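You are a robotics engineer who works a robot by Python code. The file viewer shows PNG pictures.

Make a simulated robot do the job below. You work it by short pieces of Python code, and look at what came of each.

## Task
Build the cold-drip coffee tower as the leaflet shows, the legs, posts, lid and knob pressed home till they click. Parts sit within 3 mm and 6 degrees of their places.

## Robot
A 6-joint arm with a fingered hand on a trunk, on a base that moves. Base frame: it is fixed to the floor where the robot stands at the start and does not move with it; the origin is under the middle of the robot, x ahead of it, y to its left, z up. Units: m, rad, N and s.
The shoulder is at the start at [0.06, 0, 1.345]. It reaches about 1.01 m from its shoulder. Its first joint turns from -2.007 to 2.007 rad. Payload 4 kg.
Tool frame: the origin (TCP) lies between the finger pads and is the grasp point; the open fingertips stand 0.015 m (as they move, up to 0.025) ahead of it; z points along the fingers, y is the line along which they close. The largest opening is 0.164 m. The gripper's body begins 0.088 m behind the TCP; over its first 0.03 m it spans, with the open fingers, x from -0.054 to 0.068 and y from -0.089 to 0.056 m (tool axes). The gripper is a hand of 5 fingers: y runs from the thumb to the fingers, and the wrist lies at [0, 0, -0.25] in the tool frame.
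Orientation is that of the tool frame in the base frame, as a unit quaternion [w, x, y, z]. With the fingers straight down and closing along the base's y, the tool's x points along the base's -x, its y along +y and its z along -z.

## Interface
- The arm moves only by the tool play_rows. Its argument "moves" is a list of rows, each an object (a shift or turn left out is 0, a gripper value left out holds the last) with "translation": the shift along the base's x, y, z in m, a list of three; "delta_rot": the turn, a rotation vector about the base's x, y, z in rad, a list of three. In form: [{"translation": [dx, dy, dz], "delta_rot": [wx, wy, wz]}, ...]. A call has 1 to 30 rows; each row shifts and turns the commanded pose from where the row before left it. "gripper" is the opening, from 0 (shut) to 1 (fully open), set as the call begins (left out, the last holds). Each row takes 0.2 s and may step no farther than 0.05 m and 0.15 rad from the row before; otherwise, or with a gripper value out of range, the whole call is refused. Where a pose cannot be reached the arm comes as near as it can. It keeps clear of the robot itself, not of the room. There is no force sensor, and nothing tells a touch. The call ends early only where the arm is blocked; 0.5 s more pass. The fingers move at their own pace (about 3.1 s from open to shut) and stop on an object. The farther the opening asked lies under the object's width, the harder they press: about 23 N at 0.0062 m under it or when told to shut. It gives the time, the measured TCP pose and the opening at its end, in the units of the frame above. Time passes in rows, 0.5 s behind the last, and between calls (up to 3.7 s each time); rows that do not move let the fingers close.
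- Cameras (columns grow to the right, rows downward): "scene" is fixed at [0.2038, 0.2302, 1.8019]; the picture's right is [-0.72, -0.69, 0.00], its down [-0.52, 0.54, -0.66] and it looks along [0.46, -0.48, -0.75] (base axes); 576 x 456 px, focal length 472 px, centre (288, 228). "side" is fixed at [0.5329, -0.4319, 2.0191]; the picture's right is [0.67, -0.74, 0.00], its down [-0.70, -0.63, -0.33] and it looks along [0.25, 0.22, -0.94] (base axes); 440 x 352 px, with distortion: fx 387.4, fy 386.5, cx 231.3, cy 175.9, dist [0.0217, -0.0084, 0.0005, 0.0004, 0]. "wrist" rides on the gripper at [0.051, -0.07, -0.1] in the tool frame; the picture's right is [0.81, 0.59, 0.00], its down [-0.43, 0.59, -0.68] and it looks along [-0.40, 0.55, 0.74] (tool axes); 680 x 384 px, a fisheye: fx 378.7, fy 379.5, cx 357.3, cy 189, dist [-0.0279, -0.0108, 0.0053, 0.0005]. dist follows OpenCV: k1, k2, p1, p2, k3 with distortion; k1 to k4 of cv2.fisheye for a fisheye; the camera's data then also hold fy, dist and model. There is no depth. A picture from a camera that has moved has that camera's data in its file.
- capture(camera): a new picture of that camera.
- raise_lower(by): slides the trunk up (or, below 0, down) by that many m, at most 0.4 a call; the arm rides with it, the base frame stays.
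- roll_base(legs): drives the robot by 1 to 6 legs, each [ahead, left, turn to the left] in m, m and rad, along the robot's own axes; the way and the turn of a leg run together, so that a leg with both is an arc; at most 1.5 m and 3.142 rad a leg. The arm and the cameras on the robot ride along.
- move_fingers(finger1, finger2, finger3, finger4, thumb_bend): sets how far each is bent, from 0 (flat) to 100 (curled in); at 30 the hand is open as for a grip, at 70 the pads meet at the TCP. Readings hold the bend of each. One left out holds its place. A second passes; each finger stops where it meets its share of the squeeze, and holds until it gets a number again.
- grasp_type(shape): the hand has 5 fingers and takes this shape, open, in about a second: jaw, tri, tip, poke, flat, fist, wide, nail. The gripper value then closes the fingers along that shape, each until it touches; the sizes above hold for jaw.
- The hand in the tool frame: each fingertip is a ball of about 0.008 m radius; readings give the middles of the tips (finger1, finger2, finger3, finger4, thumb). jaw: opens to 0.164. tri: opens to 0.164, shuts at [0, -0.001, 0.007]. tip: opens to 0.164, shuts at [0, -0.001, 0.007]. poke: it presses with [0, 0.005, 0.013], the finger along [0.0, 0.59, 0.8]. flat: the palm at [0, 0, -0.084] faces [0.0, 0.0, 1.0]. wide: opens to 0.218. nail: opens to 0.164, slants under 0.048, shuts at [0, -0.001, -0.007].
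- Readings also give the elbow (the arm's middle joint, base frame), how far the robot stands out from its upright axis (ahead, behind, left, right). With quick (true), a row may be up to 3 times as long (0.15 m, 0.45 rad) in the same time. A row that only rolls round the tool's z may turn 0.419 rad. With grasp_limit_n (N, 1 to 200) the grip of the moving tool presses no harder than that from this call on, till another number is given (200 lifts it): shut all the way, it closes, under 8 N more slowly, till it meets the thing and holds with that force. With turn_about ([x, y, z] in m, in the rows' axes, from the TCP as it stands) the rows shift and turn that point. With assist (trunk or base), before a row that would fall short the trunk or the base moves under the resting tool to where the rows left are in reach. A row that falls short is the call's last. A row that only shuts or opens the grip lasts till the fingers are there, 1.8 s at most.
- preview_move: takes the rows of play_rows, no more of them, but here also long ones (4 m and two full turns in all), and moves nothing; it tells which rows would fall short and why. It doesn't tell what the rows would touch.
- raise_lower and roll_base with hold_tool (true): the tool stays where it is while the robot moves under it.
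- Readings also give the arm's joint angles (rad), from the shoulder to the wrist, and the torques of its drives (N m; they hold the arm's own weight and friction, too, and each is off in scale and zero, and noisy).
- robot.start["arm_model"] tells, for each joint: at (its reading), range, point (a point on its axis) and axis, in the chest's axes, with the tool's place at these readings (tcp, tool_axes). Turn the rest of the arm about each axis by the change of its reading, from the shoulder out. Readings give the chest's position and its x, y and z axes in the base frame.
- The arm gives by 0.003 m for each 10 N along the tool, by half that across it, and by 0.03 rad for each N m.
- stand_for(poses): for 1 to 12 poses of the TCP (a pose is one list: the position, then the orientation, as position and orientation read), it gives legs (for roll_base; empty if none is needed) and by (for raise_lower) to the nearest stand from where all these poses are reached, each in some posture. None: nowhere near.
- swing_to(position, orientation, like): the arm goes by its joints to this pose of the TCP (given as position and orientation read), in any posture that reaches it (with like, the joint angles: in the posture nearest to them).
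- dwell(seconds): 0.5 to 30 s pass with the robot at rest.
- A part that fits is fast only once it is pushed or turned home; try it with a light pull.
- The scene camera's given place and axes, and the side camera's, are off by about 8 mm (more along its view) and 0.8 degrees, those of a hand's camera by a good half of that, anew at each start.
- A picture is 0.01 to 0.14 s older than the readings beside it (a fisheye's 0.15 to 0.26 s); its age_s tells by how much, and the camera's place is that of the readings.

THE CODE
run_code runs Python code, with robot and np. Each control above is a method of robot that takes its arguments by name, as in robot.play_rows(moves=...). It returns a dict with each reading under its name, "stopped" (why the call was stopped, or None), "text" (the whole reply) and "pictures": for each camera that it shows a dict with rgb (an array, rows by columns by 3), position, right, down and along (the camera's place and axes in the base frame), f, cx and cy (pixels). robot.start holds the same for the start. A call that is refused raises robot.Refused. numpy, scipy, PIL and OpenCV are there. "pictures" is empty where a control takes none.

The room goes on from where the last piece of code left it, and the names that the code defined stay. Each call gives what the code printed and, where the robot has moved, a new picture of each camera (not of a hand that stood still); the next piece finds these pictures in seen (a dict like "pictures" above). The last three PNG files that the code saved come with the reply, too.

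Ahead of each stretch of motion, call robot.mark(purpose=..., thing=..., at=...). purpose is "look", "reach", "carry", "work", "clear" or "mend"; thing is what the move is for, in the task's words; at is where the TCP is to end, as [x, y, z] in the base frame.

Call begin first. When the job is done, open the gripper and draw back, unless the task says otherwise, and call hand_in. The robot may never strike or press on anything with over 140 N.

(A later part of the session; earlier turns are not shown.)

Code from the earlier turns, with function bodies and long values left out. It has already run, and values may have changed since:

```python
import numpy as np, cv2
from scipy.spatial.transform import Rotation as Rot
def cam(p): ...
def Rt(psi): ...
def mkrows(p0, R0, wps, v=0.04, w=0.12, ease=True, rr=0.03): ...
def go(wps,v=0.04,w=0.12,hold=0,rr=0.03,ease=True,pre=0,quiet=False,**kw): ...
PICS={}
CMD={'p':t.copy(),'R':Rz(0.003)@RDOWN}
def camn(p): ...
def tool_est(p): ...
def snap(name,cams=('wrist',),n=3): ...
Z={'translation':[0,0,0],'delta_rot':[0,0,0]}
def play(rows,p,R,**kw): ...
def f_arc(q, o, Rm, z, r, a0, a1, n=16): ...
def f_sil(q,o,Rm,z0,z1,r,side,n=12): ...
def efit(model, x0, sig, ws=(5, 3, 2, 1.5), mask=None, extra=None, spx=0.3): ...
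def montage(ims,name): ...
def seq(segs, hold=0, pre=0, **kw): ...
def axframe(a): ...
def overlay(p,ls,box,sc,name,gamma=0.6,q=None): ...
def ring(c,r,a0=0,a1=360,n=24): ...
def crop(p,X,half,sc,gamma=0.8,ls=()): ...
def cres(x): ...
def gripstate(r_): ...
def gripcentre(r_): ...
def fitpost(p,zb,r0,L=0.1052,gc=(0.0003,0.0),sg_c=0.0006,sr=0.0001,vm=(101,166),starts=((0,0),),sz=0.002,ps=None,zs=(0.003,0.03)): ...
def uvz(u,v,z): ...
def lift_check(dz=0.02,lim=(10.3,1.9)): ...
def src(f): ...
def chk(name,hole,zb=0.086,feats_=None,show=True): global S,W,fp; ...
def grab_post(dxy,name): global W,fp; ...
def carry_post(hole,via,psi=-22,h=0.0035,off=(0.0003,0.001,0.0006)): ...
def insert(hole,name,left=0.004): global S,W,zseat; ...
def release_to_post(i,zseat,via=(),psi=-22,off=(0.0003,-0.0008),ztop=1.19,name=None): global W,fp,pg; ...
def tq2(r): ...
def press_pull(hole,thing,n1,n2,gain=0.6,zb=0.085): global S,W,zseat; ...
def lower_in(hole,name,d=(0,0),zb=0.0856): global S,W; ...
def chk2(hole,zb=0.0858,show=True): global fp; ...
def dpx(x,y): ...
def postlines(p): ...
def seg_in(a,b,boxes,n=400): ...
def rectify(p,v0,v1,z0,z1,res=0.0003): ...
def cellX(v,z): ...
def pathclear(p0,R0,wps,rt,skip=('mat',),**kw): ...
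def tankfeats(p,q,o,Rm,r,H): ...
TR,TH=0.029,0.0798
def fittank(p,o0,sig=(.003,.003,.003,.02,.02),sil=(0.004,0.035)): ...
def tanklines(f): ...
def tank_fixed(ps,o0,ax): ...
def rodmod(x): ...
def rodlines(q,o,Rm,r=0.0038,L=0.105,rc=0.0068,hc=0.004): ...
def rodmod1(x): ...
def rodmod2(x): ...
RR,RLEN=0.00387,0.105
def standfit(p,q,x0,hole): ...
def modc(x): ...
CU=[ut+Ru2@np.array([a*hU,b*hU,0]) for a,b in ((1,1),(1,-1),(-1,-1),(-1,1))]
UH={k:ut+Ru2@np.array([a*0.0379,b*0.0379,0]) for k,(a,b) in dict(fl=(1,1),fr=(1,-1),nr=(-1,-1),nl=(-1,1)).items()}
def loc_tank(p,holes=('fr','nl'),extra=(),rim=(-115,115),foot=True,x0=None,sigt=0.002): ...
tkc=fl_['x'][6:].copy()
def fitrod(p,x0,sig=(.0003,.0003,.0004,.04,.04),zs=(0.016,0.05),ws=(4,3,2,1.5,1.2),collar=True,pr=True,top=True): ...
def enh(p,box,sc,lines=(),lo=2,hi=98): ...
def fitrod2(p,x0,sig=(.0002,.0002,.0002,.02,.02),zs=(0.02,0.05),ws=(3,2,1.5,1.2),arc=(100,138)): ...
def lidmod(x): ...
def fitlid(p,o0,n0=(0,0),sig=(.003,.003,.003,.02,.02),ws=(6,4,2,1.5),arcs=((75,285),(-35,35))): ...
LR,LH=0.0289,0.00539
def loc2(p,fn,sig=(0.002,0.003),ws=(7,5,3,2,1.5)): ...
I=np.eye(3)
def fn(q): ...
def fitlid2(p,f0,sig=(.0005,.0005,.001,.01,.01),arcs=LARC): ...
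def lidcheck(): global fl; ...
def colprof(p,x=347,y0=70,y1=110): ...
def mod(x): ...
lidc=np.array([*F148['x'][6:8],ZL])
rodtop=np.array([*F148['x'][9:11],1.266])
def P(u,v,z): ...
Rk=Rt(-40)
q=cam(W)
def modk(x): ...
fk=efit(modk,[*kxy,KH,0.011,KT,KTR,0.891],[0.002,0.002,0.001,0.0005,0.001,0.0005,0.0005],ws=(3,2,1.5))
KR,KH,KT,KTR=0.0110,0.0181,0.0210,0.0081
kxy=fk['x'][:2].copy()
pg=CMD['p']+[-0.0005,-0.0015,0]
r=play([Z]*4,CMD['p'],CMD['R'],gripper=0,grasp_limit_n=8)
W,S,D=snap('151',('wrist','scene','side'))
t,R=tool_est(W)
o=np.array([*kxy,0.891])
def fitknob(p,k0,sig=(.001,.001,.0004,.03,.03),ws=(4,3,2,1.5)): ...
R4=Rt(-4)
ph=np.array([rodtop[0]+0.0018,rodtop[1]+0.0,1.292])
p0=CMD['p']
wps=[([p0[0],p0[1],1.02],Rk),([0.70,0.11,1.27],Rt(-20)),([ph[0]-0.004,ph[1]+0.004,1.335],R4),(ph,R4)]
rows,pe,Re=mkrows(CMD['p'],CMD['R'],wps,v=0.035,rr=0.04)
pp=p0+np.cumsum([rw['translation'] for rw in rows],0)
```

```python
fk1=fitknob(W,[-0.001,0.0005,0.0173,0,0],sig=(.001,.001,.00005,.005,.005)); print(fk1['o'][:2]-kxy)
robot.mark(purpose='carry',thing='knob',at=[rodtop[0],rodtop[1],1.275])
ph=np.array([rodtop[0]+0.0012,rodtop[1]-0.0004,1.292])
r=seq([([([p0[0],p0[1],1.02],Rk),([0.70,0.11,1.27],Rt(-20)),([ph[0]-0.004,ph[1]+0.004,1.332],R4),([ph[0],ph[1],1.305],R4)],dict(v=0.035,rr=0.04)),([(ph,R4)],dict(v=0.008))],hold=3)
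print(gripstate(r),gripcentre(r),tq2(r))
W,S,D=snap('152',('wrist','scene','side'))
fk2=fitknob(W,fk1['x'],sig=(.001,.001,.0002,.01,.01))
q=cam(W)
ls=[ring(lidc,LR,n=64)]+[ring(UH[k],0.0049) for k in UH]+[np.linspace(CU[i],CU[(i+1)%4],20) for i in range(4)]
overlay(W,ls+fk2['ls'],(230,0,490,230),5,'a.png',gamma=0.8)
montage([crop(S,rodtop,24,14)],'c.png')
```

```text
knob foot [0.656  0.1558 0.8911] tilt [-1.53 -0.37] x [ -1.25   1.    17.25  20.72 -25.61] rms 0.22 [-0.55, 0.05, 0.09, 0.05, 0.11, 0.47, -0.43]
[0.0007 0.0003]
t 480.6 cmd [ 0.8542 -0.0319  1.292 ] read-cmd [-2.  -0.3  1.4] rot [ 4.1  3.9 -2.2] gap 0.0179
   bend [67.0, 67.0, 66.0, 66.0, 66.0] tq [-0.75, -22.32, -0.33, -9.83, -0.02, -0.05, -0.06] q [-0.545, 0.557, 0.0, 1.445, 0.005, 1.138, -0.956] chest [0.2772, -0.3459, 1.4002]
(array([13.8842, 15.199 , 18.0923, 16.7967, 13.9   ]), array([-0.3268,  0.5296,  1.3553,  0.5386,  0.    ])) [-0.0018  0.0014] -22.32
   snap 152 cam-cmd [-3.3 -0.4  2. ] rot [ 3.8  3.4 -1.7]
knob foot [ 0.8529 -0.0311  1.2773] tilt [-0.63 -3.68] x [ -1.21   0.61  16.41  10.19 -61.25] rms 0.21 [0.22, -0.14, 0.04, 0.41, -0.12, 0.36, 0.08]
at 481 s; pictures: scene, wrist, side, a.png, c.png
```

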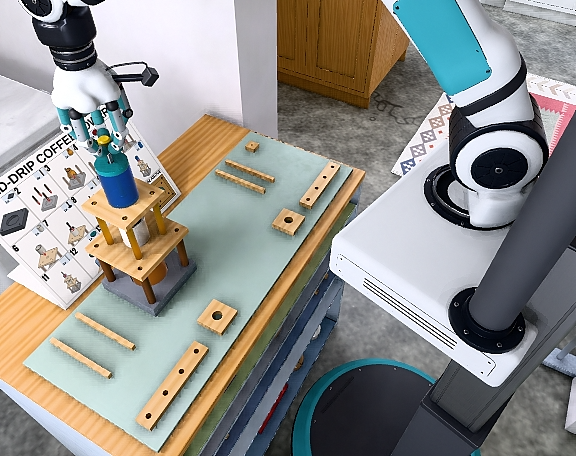

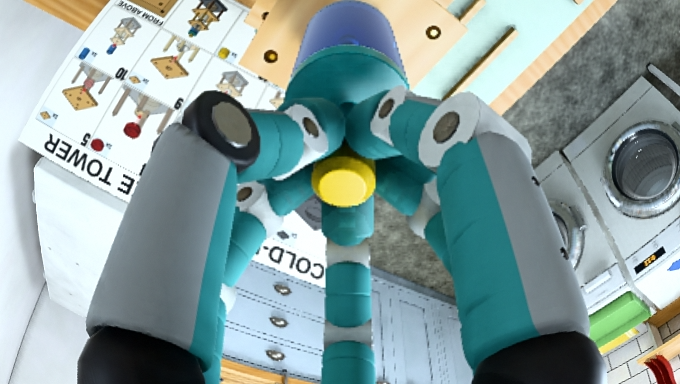

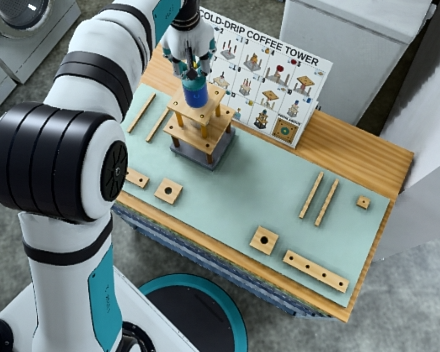

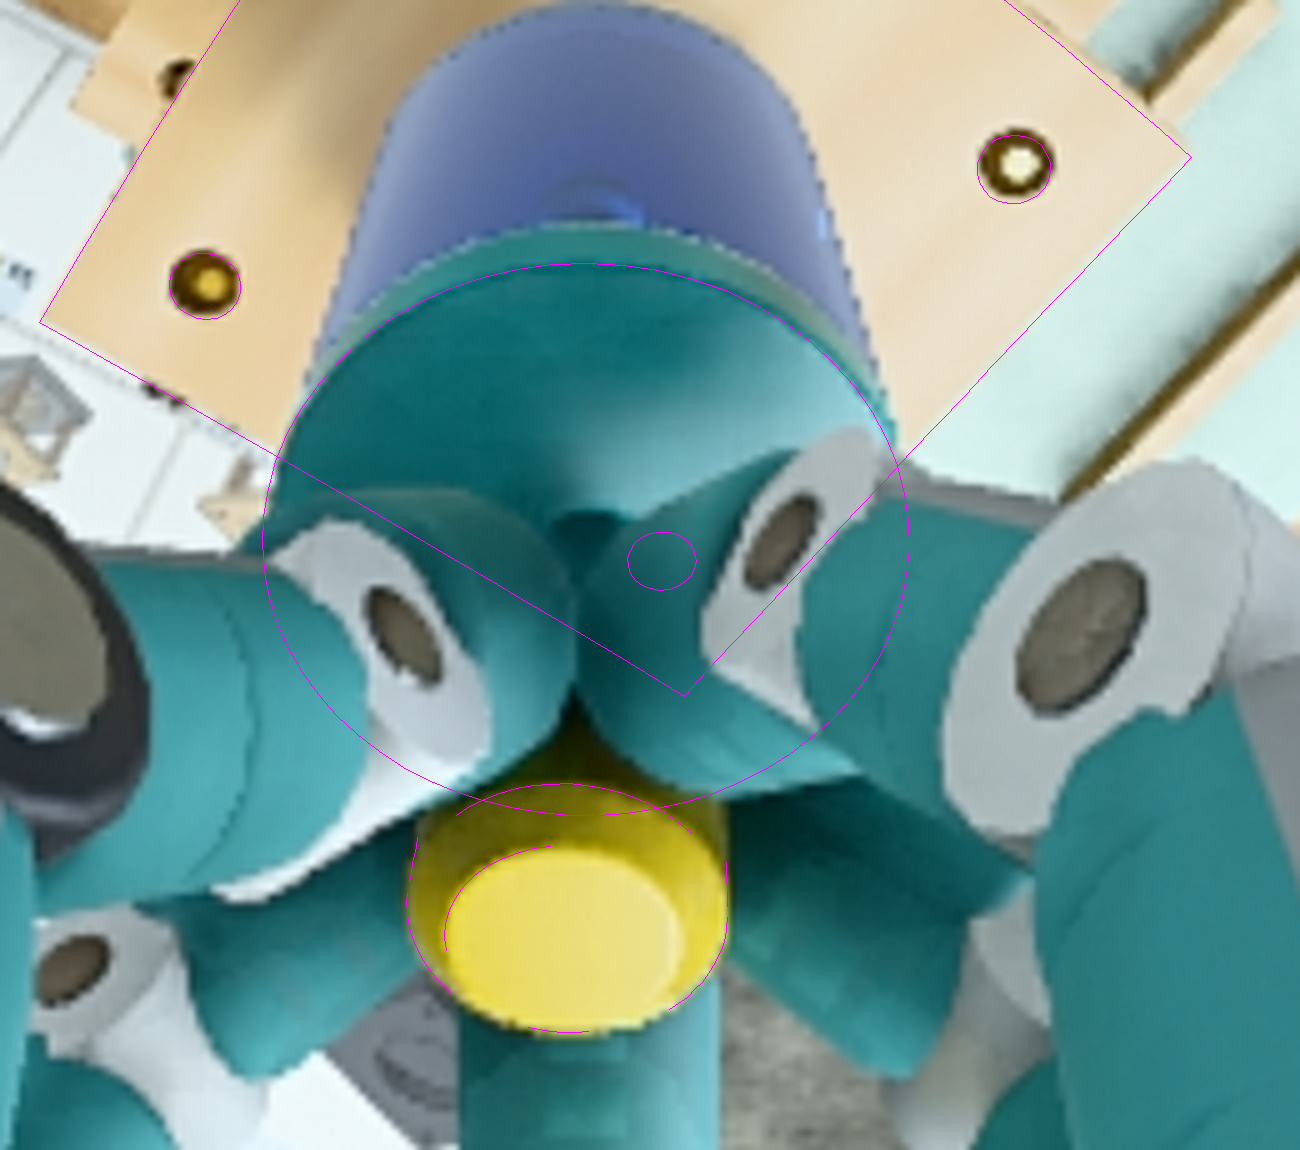

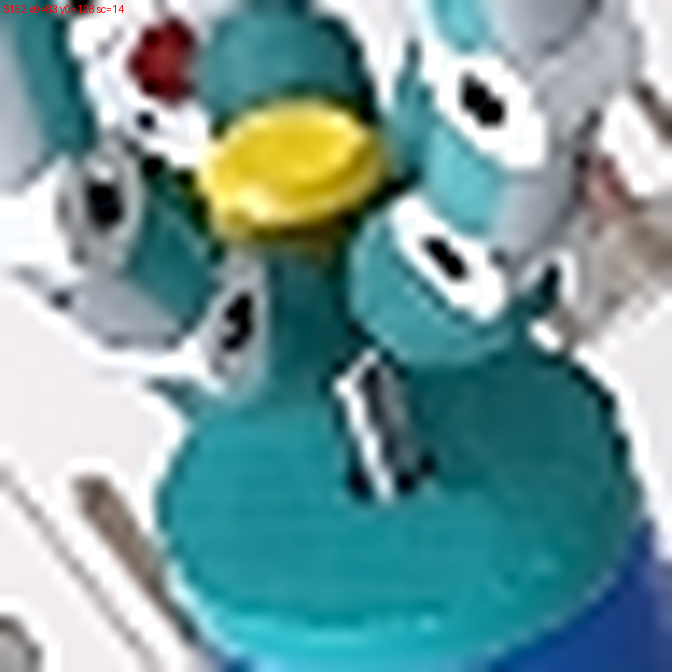

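```python
def loclid(p,holes=('fr','nl')):
    q=cam(p); globals()['q']=q
    o=np.array([*lidc[:2],1.159])
    def fn(q):
        F=[ring(UH[k],0.0049) for k in holes]
        F+=[f_sil(q,o,I,0.01,0.06,TR,s,14) for s in (1,-1)]
        F+=[f_arc(q,lidc,I,-0.0083,LR,-50,50,20),f_arc(q,lidc,I,0,LR,-45,45,20)]
        return F
    return loc2(p,fn,ws=(5,3,2,1.5))
fl=loclid(W)
def fitknob2(p,k0,sig=(.001,.001,.001,.1,.1),ws=(4,3,2,1.5)):
    q=camn(p); t,R=tool_est(p)
    def pose(x):
        a=R@np.array([x[3],x[4],-1.]); a/=np.linalg.norm(a); g=t+R@np.array([x[0],x[1],0.0065]); return g-a*(x[2]-0.0065),axframe(a)
    def mod(x):
        o,Rm=pose(x)
        return [(p,q,X) for X in [f_arc(q,o,Rm,KH,KR,-45,45,16),f_arc(q,o,Rm,KH,KR,85,130,12),f_arc(q,o,Rm,KH,KR,-130,-85,12),f_arc(q,o,Rm,KT,KTR,160,200,8),f_arc(q,o,Rm,KT,KTR,-100,100,24),f_sil(q,o,Rm,0.0125,0.0175,KR,1,6),f_sil(q,o,Rm,0.0125,0.0175,KR,-1,6)]]
    f=efit(mod,list(k0),list(sig),ws=ws); f['o'],f['Rm']=pose(f['x']); f['ax']=f['Rm'][:,2]; f['t'],f['R']=t,R; f['ls']=[m[2] for m in mod(f['x'])]
    print('knob foot',np.round(f['o'],4),'tilt',np.round(np.degrees(f['ax'][:2]),2),'x',np.round(f['x']*1000,2),'rms %.2f'%f['rms'],f['mean']); return f
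fa=fitknob2(PICS['W151'],[-0.0012,0.001,0.0173,0,0]); fb=fitknob2(W,fk2['x'])
bx=(305,140,385,215)
montage([overlay(PICS['W151'],fa['ls'],bx,8,None,gamma=1),overlay(W,fb['ls'],bx,8,None,gamma=1)],'a.png')
montage([overlay(PICS['W151'],[],bx,8,None,gamma=1),overlay(W,[],bx,8,None,gamma=1)],'b.png')
```

```text
loc [-1.2  -0.25  0.78  2.47 -1.88 -5.59] rms 0.18 [-0.15, -0.04, -0.24, 0.06, 0.13, -0.0] tool-cmd [-1.56 -0.52  1.12] [ 9.1  6.  -4.7]
knob foot [0.6553 0.1554 0.8918] tilt [-1.75  0.77] x [ -0.89   0.4   16.55  36.5  -12.75] rms 0.22 [-0.64, -0.09, 0.04, 0.17, 0.17, 0.18, -0.09]
knob foot [ 0.8536 -0.0312  1.2768] tilt [ 0.26 -4.22] x [ -1.09   0.58  16.3   -3.48 -64.6 ] rms 0.23 [0.41, -0.12, 0.02, 0.28, -0.23, 0.22, 0.02]
at 481 s; pictures: a.png, b.png
```

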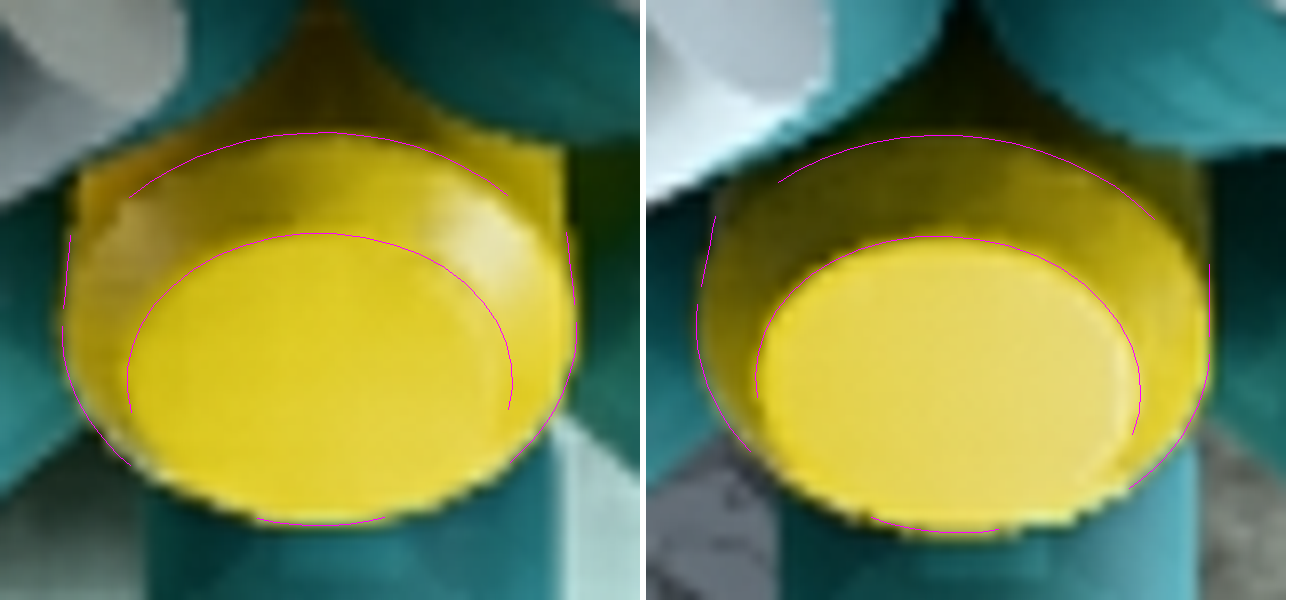

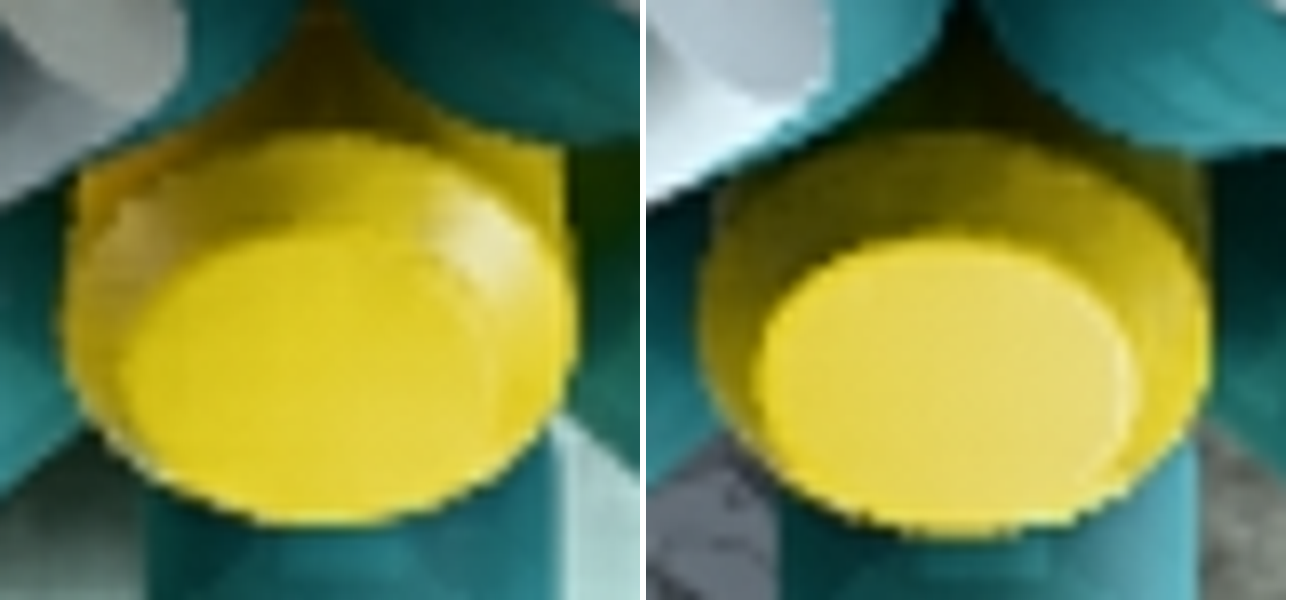

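```python
t,R=tool_est(W)
kft=np.array([-0.00125,0.00115,0.0172])
foot=t+R@kft; print('foot-rod',np.round((foot-rodtop)*1000,2),'fit',np.round((fb['o']-rodtop)*1000,2))
q=cam(S); ax=fb['ax']*0.5+np.array([0,0,0.5]); Rm=axframe(ax/np.linalg.norm(ax))
ls=[f_arc(q,foot,Rm,KH,KR,0,360,30),f_arc(q,foot,Rm,KT,KTR,0,360,30),f_arc(q,foot,Rm,0,KR,-60,60,30),ring(rodtop,0.0024),f_sil(q,rodtop,I,-0.019,-0.0015,RR,1),f_sil(q,rodtop,I,-0.019,-0.0015,RR,-1),ring(lidc,LR,n=48),ring(lidc,LH)]
montage([crop(S,rodtop,24,14,ls=ls),crop(PICS['S148'],rodtop,24,14,ls=ls[3:])],'c.png')
```

```text
foot-rod [0.87 0.29 9.92] fit [ 0.69  0.36 10.84]
at 481 s; pictures: c.png
```

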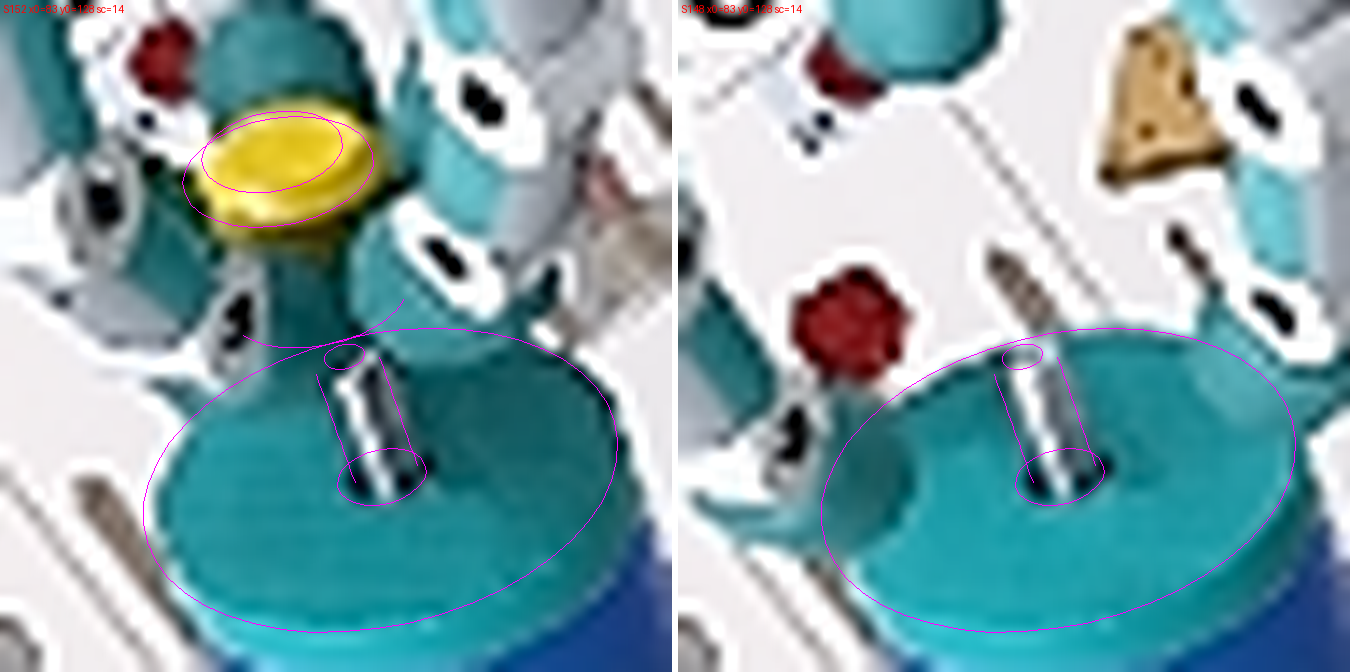

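```python
pn=CMD['p']+[-0.0008,-0.0003,-0.0075]
robot.mark(purpose='carry',thing='knob',at=[pn[0],pn[1],1.274])
r=go([(pn,R4)],v=0.004,hold=2)
print(tq2(r))
W,S,D=snap('153',('wrist','scene','side'))
fl=loclid(W); fb=fitknob2(W,fb['x'])
t,R=tool_est(W); foot=t+R@kft; print('foot-rod',np.round((foot-rodtop)*1000,2),'fit',np.round((fb['o']-rodtop)*1000,2))
overlay(W,fl['ls']+fb['ls'],(230,0,490,230),4,'a.png',gamma=0.8)
```

```text
t 481.7 cmd [ 0.8534 -0.0322  1.2845] read-cmd [-2.4  0.6  1.7] rot [ 4.1  3.9 -2.2] gap 0.0180
   bend [67.0, 67.0, 66.0, 66.0, 66.0] tq [-0.82, -22.55, -0.36, -10.33, 0.01, 0.09, -0.07] q [-0.546, 0.564, 0.0, 1.457, 0.007, 1.121, -0.956] chest [0.2772, -0.3459, 1.4002]
-22.55
   snap 153 cam-cmd [-2.4 -0.3  1.9] rot [ 5.   2.1 -2.5]
loc [-0.4  -1.23  0.04  2.96 -1.63 -3.82] rms 0.21 [-0.25, -0.1, -0.16, 0.05, 0.06, -0.0] tool-cmd [-2.65 -0.38  1.18] [ 9.3  3.8 -4.1]
knob foot [ 0.8519 -0.0314  1.2694] tilt [-0.23 -3.89] x [ -1.19   0.59  16.3    3.45 -59.16] rms 0.24 [0.38, -0.12, -0.02, 0.47, -0.24, 0.31, -0.06]
foot-rod [-0.99  0.13  2.48] fit [-1.01  0.14  3.4 ]
at 482 s; pictures: scene, wrist, side, a.png
```

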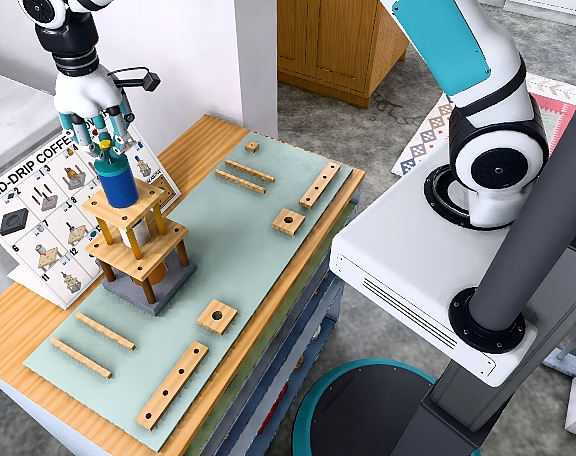

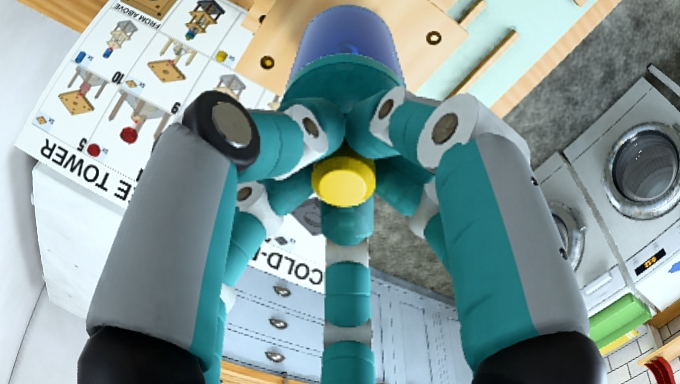

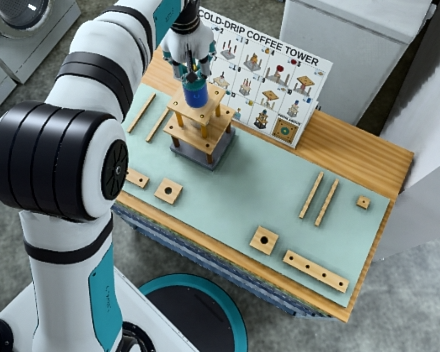

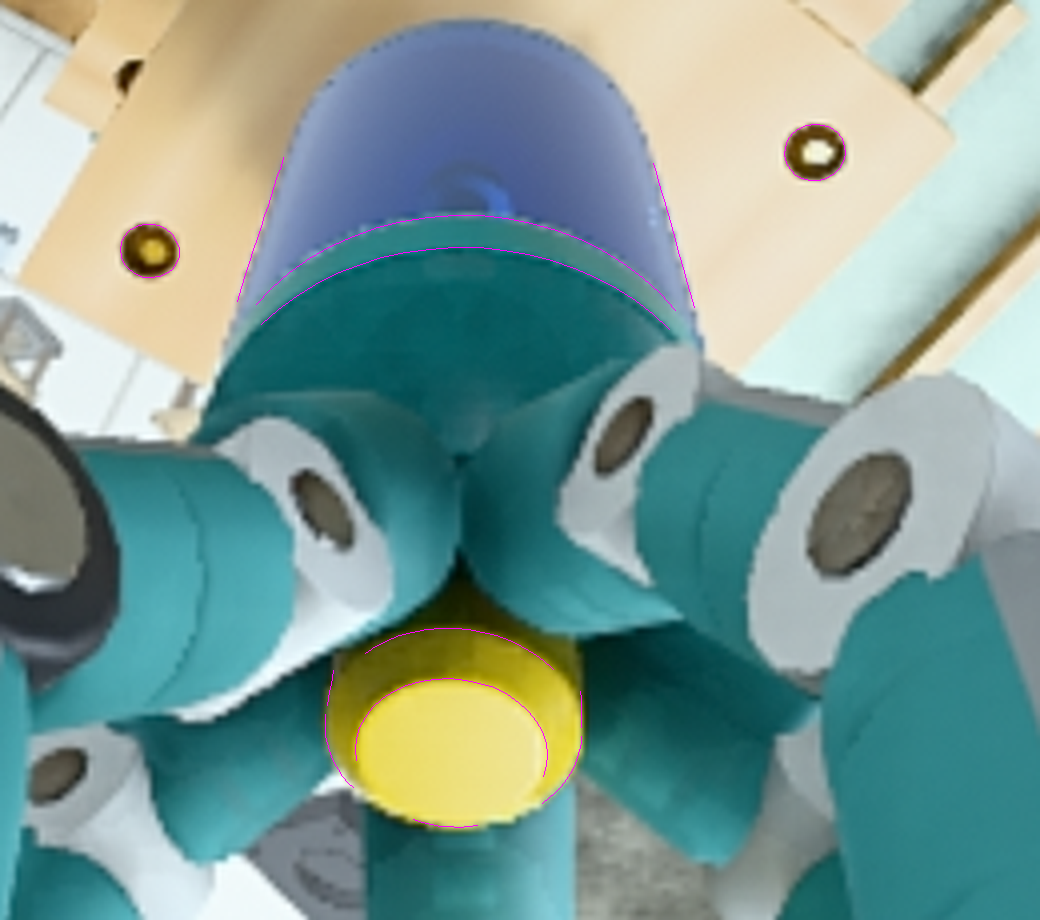

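```python
v=np.array([-0.028,-0.016,0.0]); Rc=Rot.from_rotvec(v).as_matrix(); R5=Rc@R4
pn=CMD['p']+np.cross(v,[0,0,0.0172])+[0.0006,-0.0001,-0.007]
robot.mark(purpose='work',thing='knob',at=[pn[0],pn[1],1.270])
pm=CMD['p']+np.cross(v,[0,0,0.0172])+[0.0006,-0.0001,-0.002]
r=seq([([(pm,R5)],dict(v=0.002,w=0.02)),([(pn,R5)],dict(v=0.002))],hold=2)
print(tq2(r),gripstate(r))
W,S,D=snap('154',('wrist','scene','side'))
fl=loclid(W); fb=fitknob2(W,fb['x'])
t,R=tool_est(W); foot=t+R@kft; print('foot-rod',np.round((foot-rodtop)*1000,2),'fit',np.round((fb['o']-rodtop)*1000,2))
montage([overlay(W,fl['ls']+fb['ls'],(260,0,440,230),4,None,gamma=0.8),crop(S,rodtop,24,14)],'a.png')
```

```text
t 483.6 cmd [ 0.8537 -0.0318  1.2775] read-cmd [-2.4  0.8  0.3] rot [ 3.6  4.8 -2.3] gap 0.0178
   bend [67.0, 67.0, 66.0, 66.0, 66.0] tq [-0.89, -22.78, -0.63, -10.21, -0.05, 0.09, -0.07] q [-0.56, 0.574, 0.0, 1.459, -0.03, 1.11, -0.925] chest [0.2772, -0.3459, 1.4002]
-22.78 (array([13.8842, 14.9402, 18.0923, 16.7967, 13.9   ]), array([-0.3268, -0.1468,  1.3553,  0.5386,  0.    ]))
   snap 154 cam-cmd [-2.7 -0.7  1.7] rot [ 3.9  5.9 -2.2]
loc [-0.08 -0.75  0.36  3.44 -0.21 -6.02] rms 0.19 [-0.1, -0.18, -0.05, -0.02, -0.06, 0.0] tool-cmd [-2.48  0.08  0.51] [ 9.2  6.4 -6.5]
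knob foot [ 0.8525 -0.031   1.2618] tilt [-0.84 -2.83] x [ -1.07   0.53  16.25  -0.02 -68.5 ] rms 0.28 [0.41, -0.1, 0.02, 0.45, -0.26, 0.32, 0.03]
foot-rod [-0.26  0.49 -5.2 ] fit [-0.44  0.57 -4.23]
at 484 s; pictures: scene, wrist, side, a.png
```

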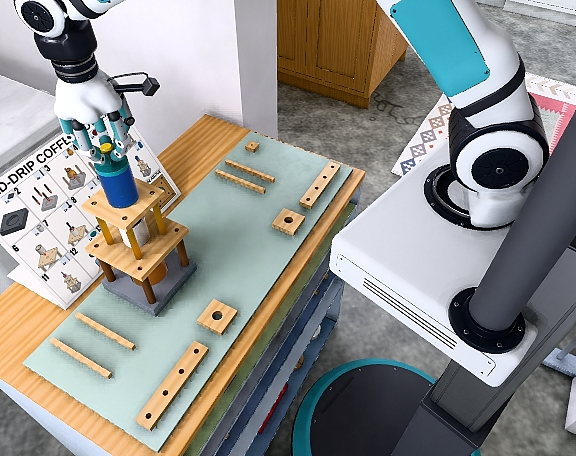

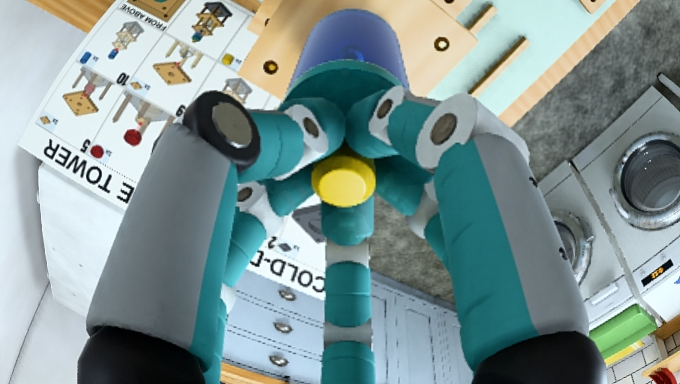

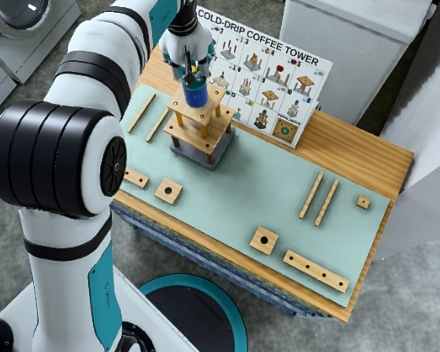

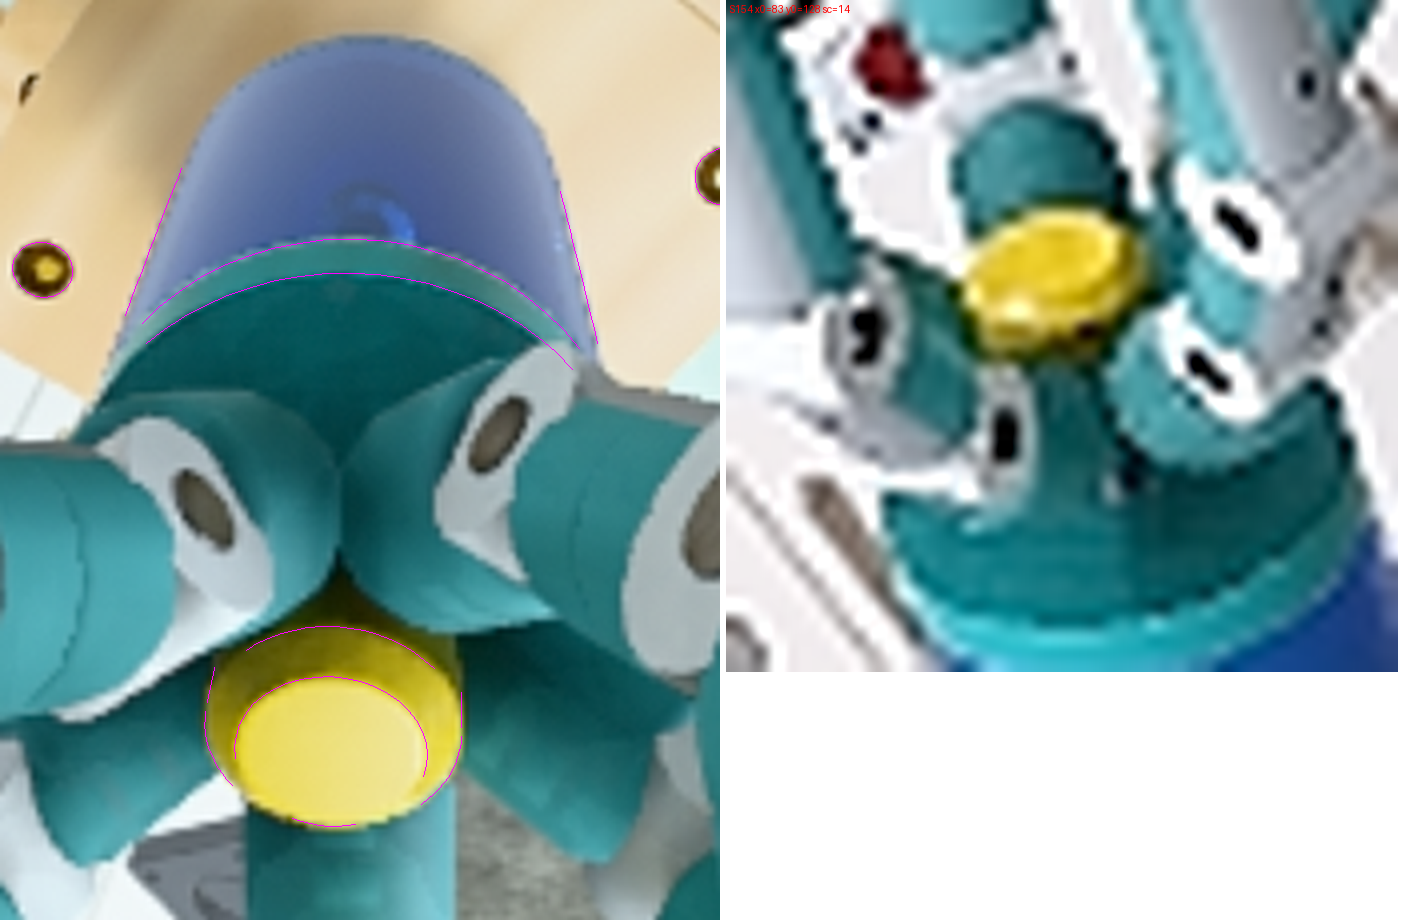

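```python
T0=-22.6
pn=CMD['p']+[0,0,-0.007]
robot.mark(purpose='work',thing='knob',at=[pn[0],pn[1],1.267])
r=go([(pn,R5)],v=0.003,gripper=0,grasp_limit_n=14)
F=(tq2(r)-T0)/0.58; print('F',F,r['position'])
if F<10:
    pn=CMD['p']+[0,0,-min(0.004,max(0.002,(12.5-F)/2300))]
    r=go([(pn,R5)],v=0.002,hold=1)
    F=(tq2(r)-T0)/0.58; print('F',F,r['position'])
print(gripstate(r))
W,S,D=snap('155',('wrist','scene','side'))
fl=loclid(W); fb=fitknob2(W,fb['x'])
t,R=tool_est(W); foot=t+R@kft; print('foot-rod',np.round((foot-rodtop)*1000,2),'fit',np.round((fb['o']-rodtop)*1000,2))
montage([overlay(W,fl['ls']+fb['ls'],(260,0,440,230),4,None,gamma=0.8),crop(S,rodtop,24,14)],'a.png')
```

```text
t 484.9 cmd [ 0.8537 -0.0318  1.2705] read-cmd [-1.8 -0.8  2.1] rot [ 3.6  4.8 -2.3] gap 0.0172
   bend [68.0, 67.0, 66.0, 66.0, 66.0] tq [-0.9, -20.7, -0.34, -9.51, -0.03, 0.12, -0.05] q [-0.56, 0.581, 0.0, 1.464, -0.03, 1.1, -0.925] chest [0.277, -0.346, 1.4002]
F 3.2758620689655213 [0.8519, -0.0326, 1.2726]
t 486.4 cmd [ 0.8537 -0.0318  1.2665] read-cmd [-1.5 -0.6  5.6] rot [ 3.6  4.8 -4.3] gap 0.0171
   bend [68.0, 67.0, 66.0, 66.0, 66.0] tq [-1.01, -16.5, -0.41, -6.7, 0.01, 0.11, -0.06] q [-0.56, 0.585, 0.0, 1.463, -0.03, 1.096, -0.925] chest [0.2764, -0.3468, 1.4007]
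F 10.517241379310349 [0.8522, -0.0324, 1.2721]
(array([13.8051, 14.9402, 16.9806, 16.9541, 14.0032]), array([ 0.5912, -0.1468,  0.3978, -0.2508, -0.3   ]))
   snap 155 cam-cmd [-2.9 -0.   5.2] rot [ 6.1  2.1 -2. ]
loc [ 0.18 -0.84  0.41  5.85  0.86 -4.59] rms 0.24 [-0.13, -0.24, -0.18, -0.09, -0.3, 0.22] tool-cmd [-2.11 -0.08  4.99] [11.2  1.3 -6.7]
knob foot [ 0.8523 -0.0314  1.2572] tilt [ 0.35 -0.24] x [ -0.68   0.61  14.34 -22.34 -19.41] rms 0.25 [0.28, -0.19, -0.13, 0.26, -0.17, 0.07, -0.1]
foot-rod [  0.2    0.36 -11.7 ] fit [-0.61  0.08 -8.84]
at 486 s; pictures: scene, wrist, side, a.png
```

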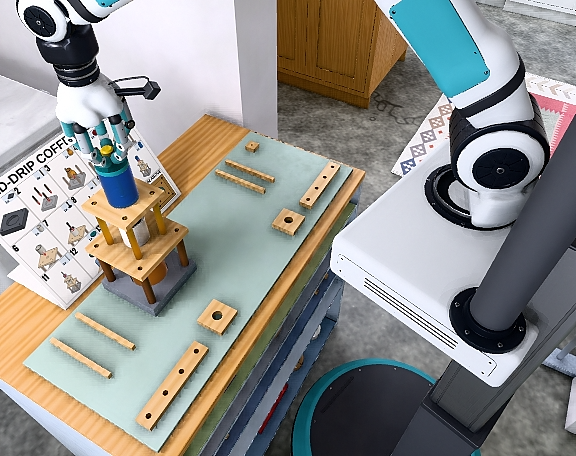

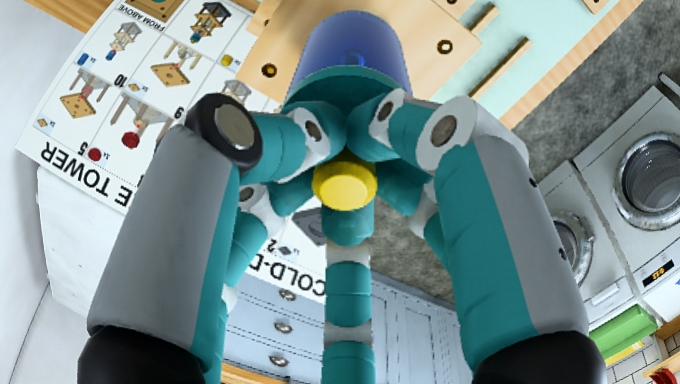

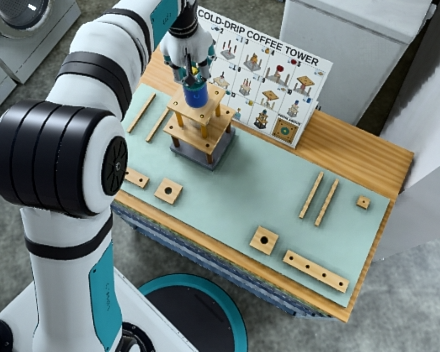

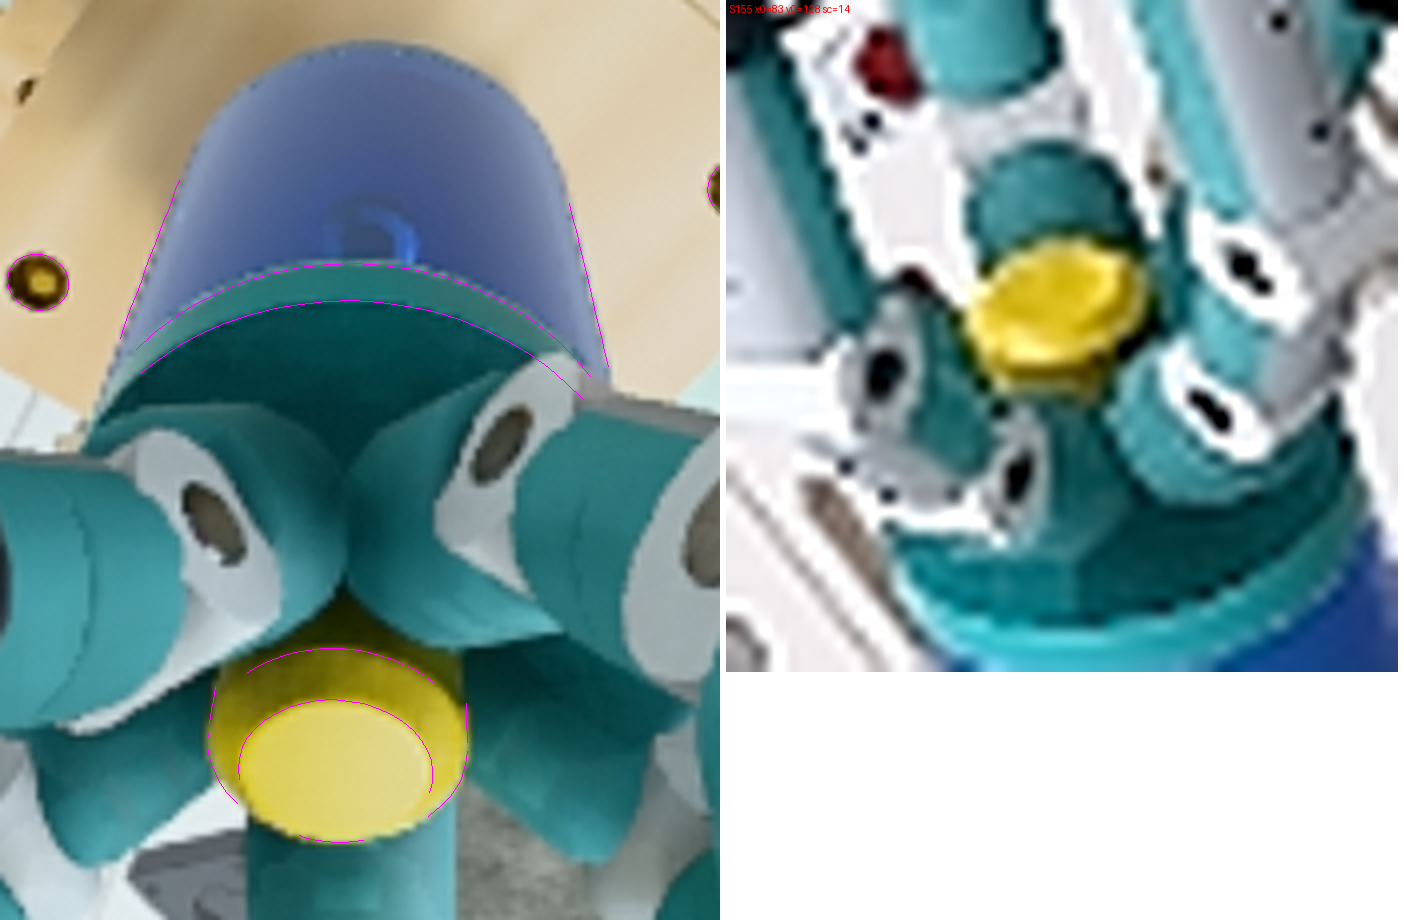

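```python
pn=CMD['p']+[0,0,-0.0025]
robot.mark(purpose='work',thing='knob',at=[pn[0],pn[1],1.271])
r=go([(pn,R5)],v=0.002,hold=1)
F=(tq2(r)-T0)/0.58; print('F',F,r['position'])
W,S,D=snap('156',('wrist','scene','side'))
fl=loclid(W); fb=fitknob2(W,fb['x'])
print('fit',np.round((fb['o']-rodtop)*1000,2))
montage([overlay(PICS[k],[],(310,0,390,90),6,None,gamma=0.8) for k in ('W154','W155','W156')],'a.png')
```

```text
t 487.5 cmd [ 0.8537 -0.0318  1.264 ] read-cmd [-1.9  0.3  6.3] rot [ 3.6  2.8 -4.2] gap 0.0177
   bend [68.0, 67.0, 66.0, 67.0, 66.0] tq [-1.08, -14.56, -0.55, -5.44, 0.05, -0.14, -0.06] q [-0.56, 0.586, 0.0, 1.459, -0.03, 1.094, -0.925] chest [0.276, -0.3471, 1.4008]
F 13.862068965517244 [0.8518, -0.0315, 1.2703]
   snap 156 cam-cmd [-2.7  0.   8. ] rot [ 6.1  1.9 -3.2]
loc [-0.55 -0.39  0.15  6.   -0.19 -4.35] rms 0.21 [-0.12, -0.05, -0.2, -0.06, -0.12, 0.02] tool-cmd [-1.64  0.14  7.27] [11.7  0.7 -6.6]
knob foot [ 0.8525 -0.0315  1.2572] tilt [0.79 0.48] x [ -0.48   0.39  14.04 -29.43  -5.79] rms 0.20 [0.25, -0.06, -0.04, 0.15, -0.25, 0.03, -0.06]
fit [-0.41  0.01 -8.77]
at 487 s; pictures: scene, wrist, side, a.png
```

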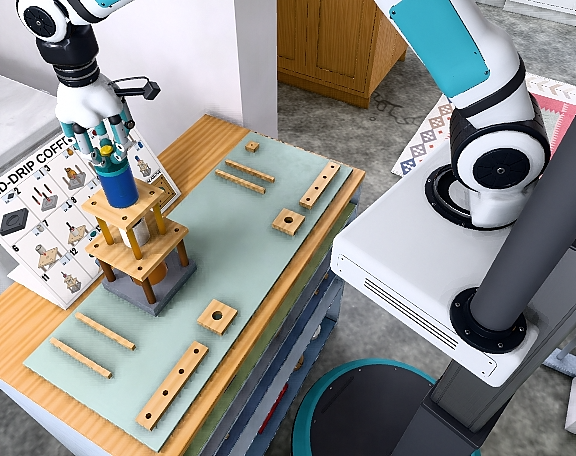

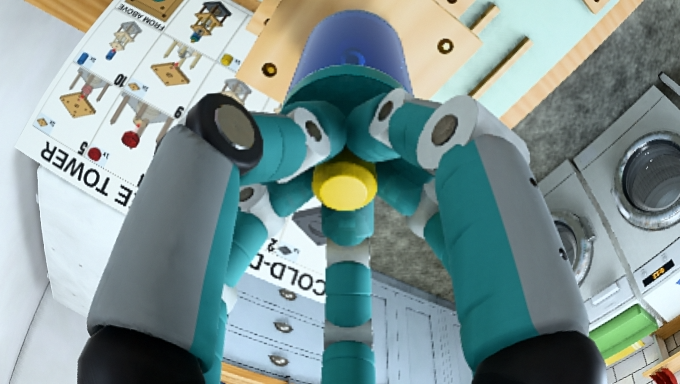

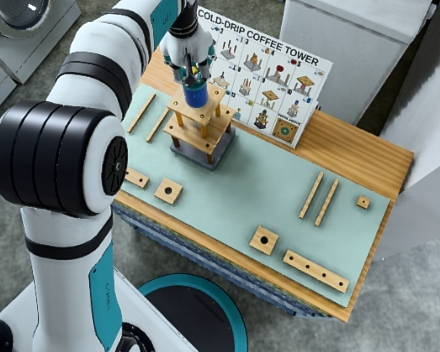

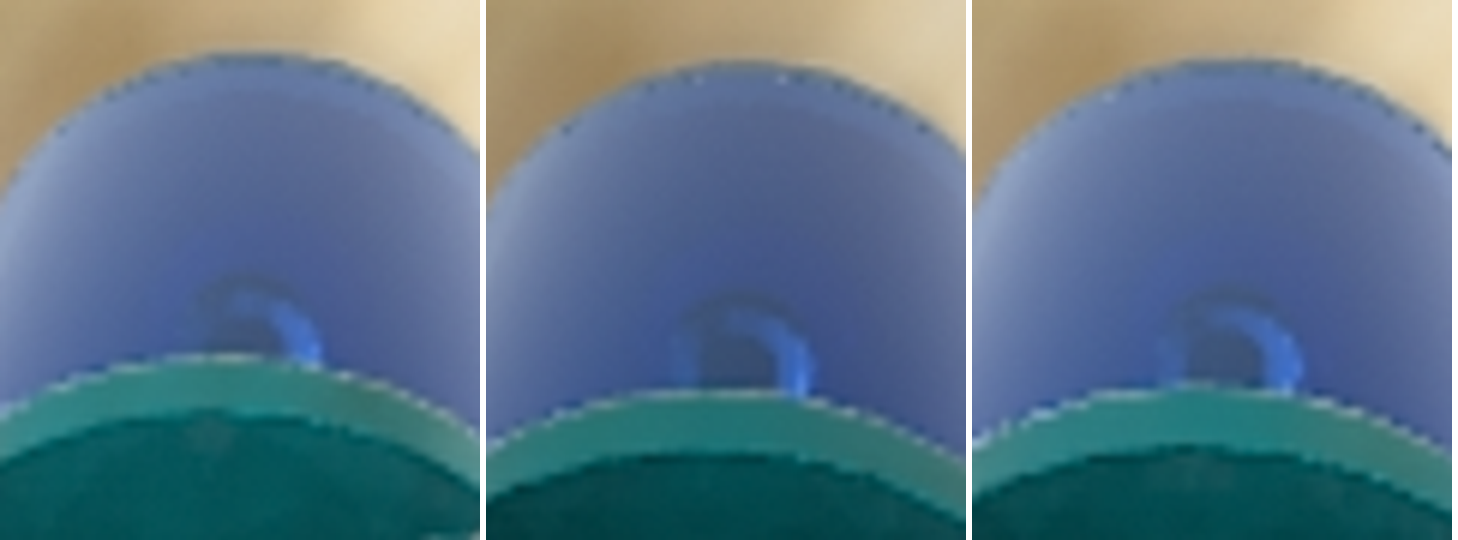

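```python
pn=np.array([CMD['p'][0],CMD['p'][1]+0.0004,1.2778])
robot.mark(purpose='work',thing='knob',at=list(pn))
r=go([(pn,R5)],v=0.004,hold=2)
print(tq2(r),r['position'])
W,S,D=snap('157',('wrist','scene','side'))
fl=loclid(W); fb=fitknob2(W,fb['x'])
print('fit',np.round((fb['o']-rodtop)*1000,2))
montage([overlay(PICS[k],[],(310,0,390,90),6,None,gamma=0.8) for k in ('W154','W156','W157')],'a.png')
montage([crop(PICS[k],[*tkc,1.225],36,6) for k in ('S154','S156','S157')],'b.png')
```

```text
t 489.4 cmd [ 0.8537 -0.0314  1.2778] read-cmd [-2.9 -0.6  0.9] rot [ 1.7  8.9 -2.3] gap 0.0172
   bend [68.0, 67.0, 66.0, 67.0, 66.0] tq [-0.5, -22.67, -0.36, -10.76, -0.05, -0.01, -0.11] q [-0.56, 0.574, 0.0, 1.457, -0.028, 1.114, -0.927] chest [0.2767, -0.3462, 1.4005]
-22.67 [0.8508, -0.032, 1.2787]
   snap 157 cam-cmd [-2.8 -0.7  1.5] rot [ 3.5  5.5 -4.9]
loc [-0.36 -0.87 -0.47  8.42 -0.22 -3.52] rms 0.24 [-0.27, -0.11, -0.14, 0.18, 0.02, 0.01] tool-cmd [-2.71 -0.91  1.67] [10.9  3.3 -6.2]
knob foot [ 0.8521 -0.0312  1.264 ] tilt [-0.55 -1.51] x [ -0.89   1.12  15.48  -6.26 -43.17] rms 0.28 [0.37, -0.11, -0.1, 0.21, -0.28, -0.19, -0.12]
fit [-0.85  0.34 -2.02]
at 489 s; pictures: scene, wrist, side, a.png, b.png
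```

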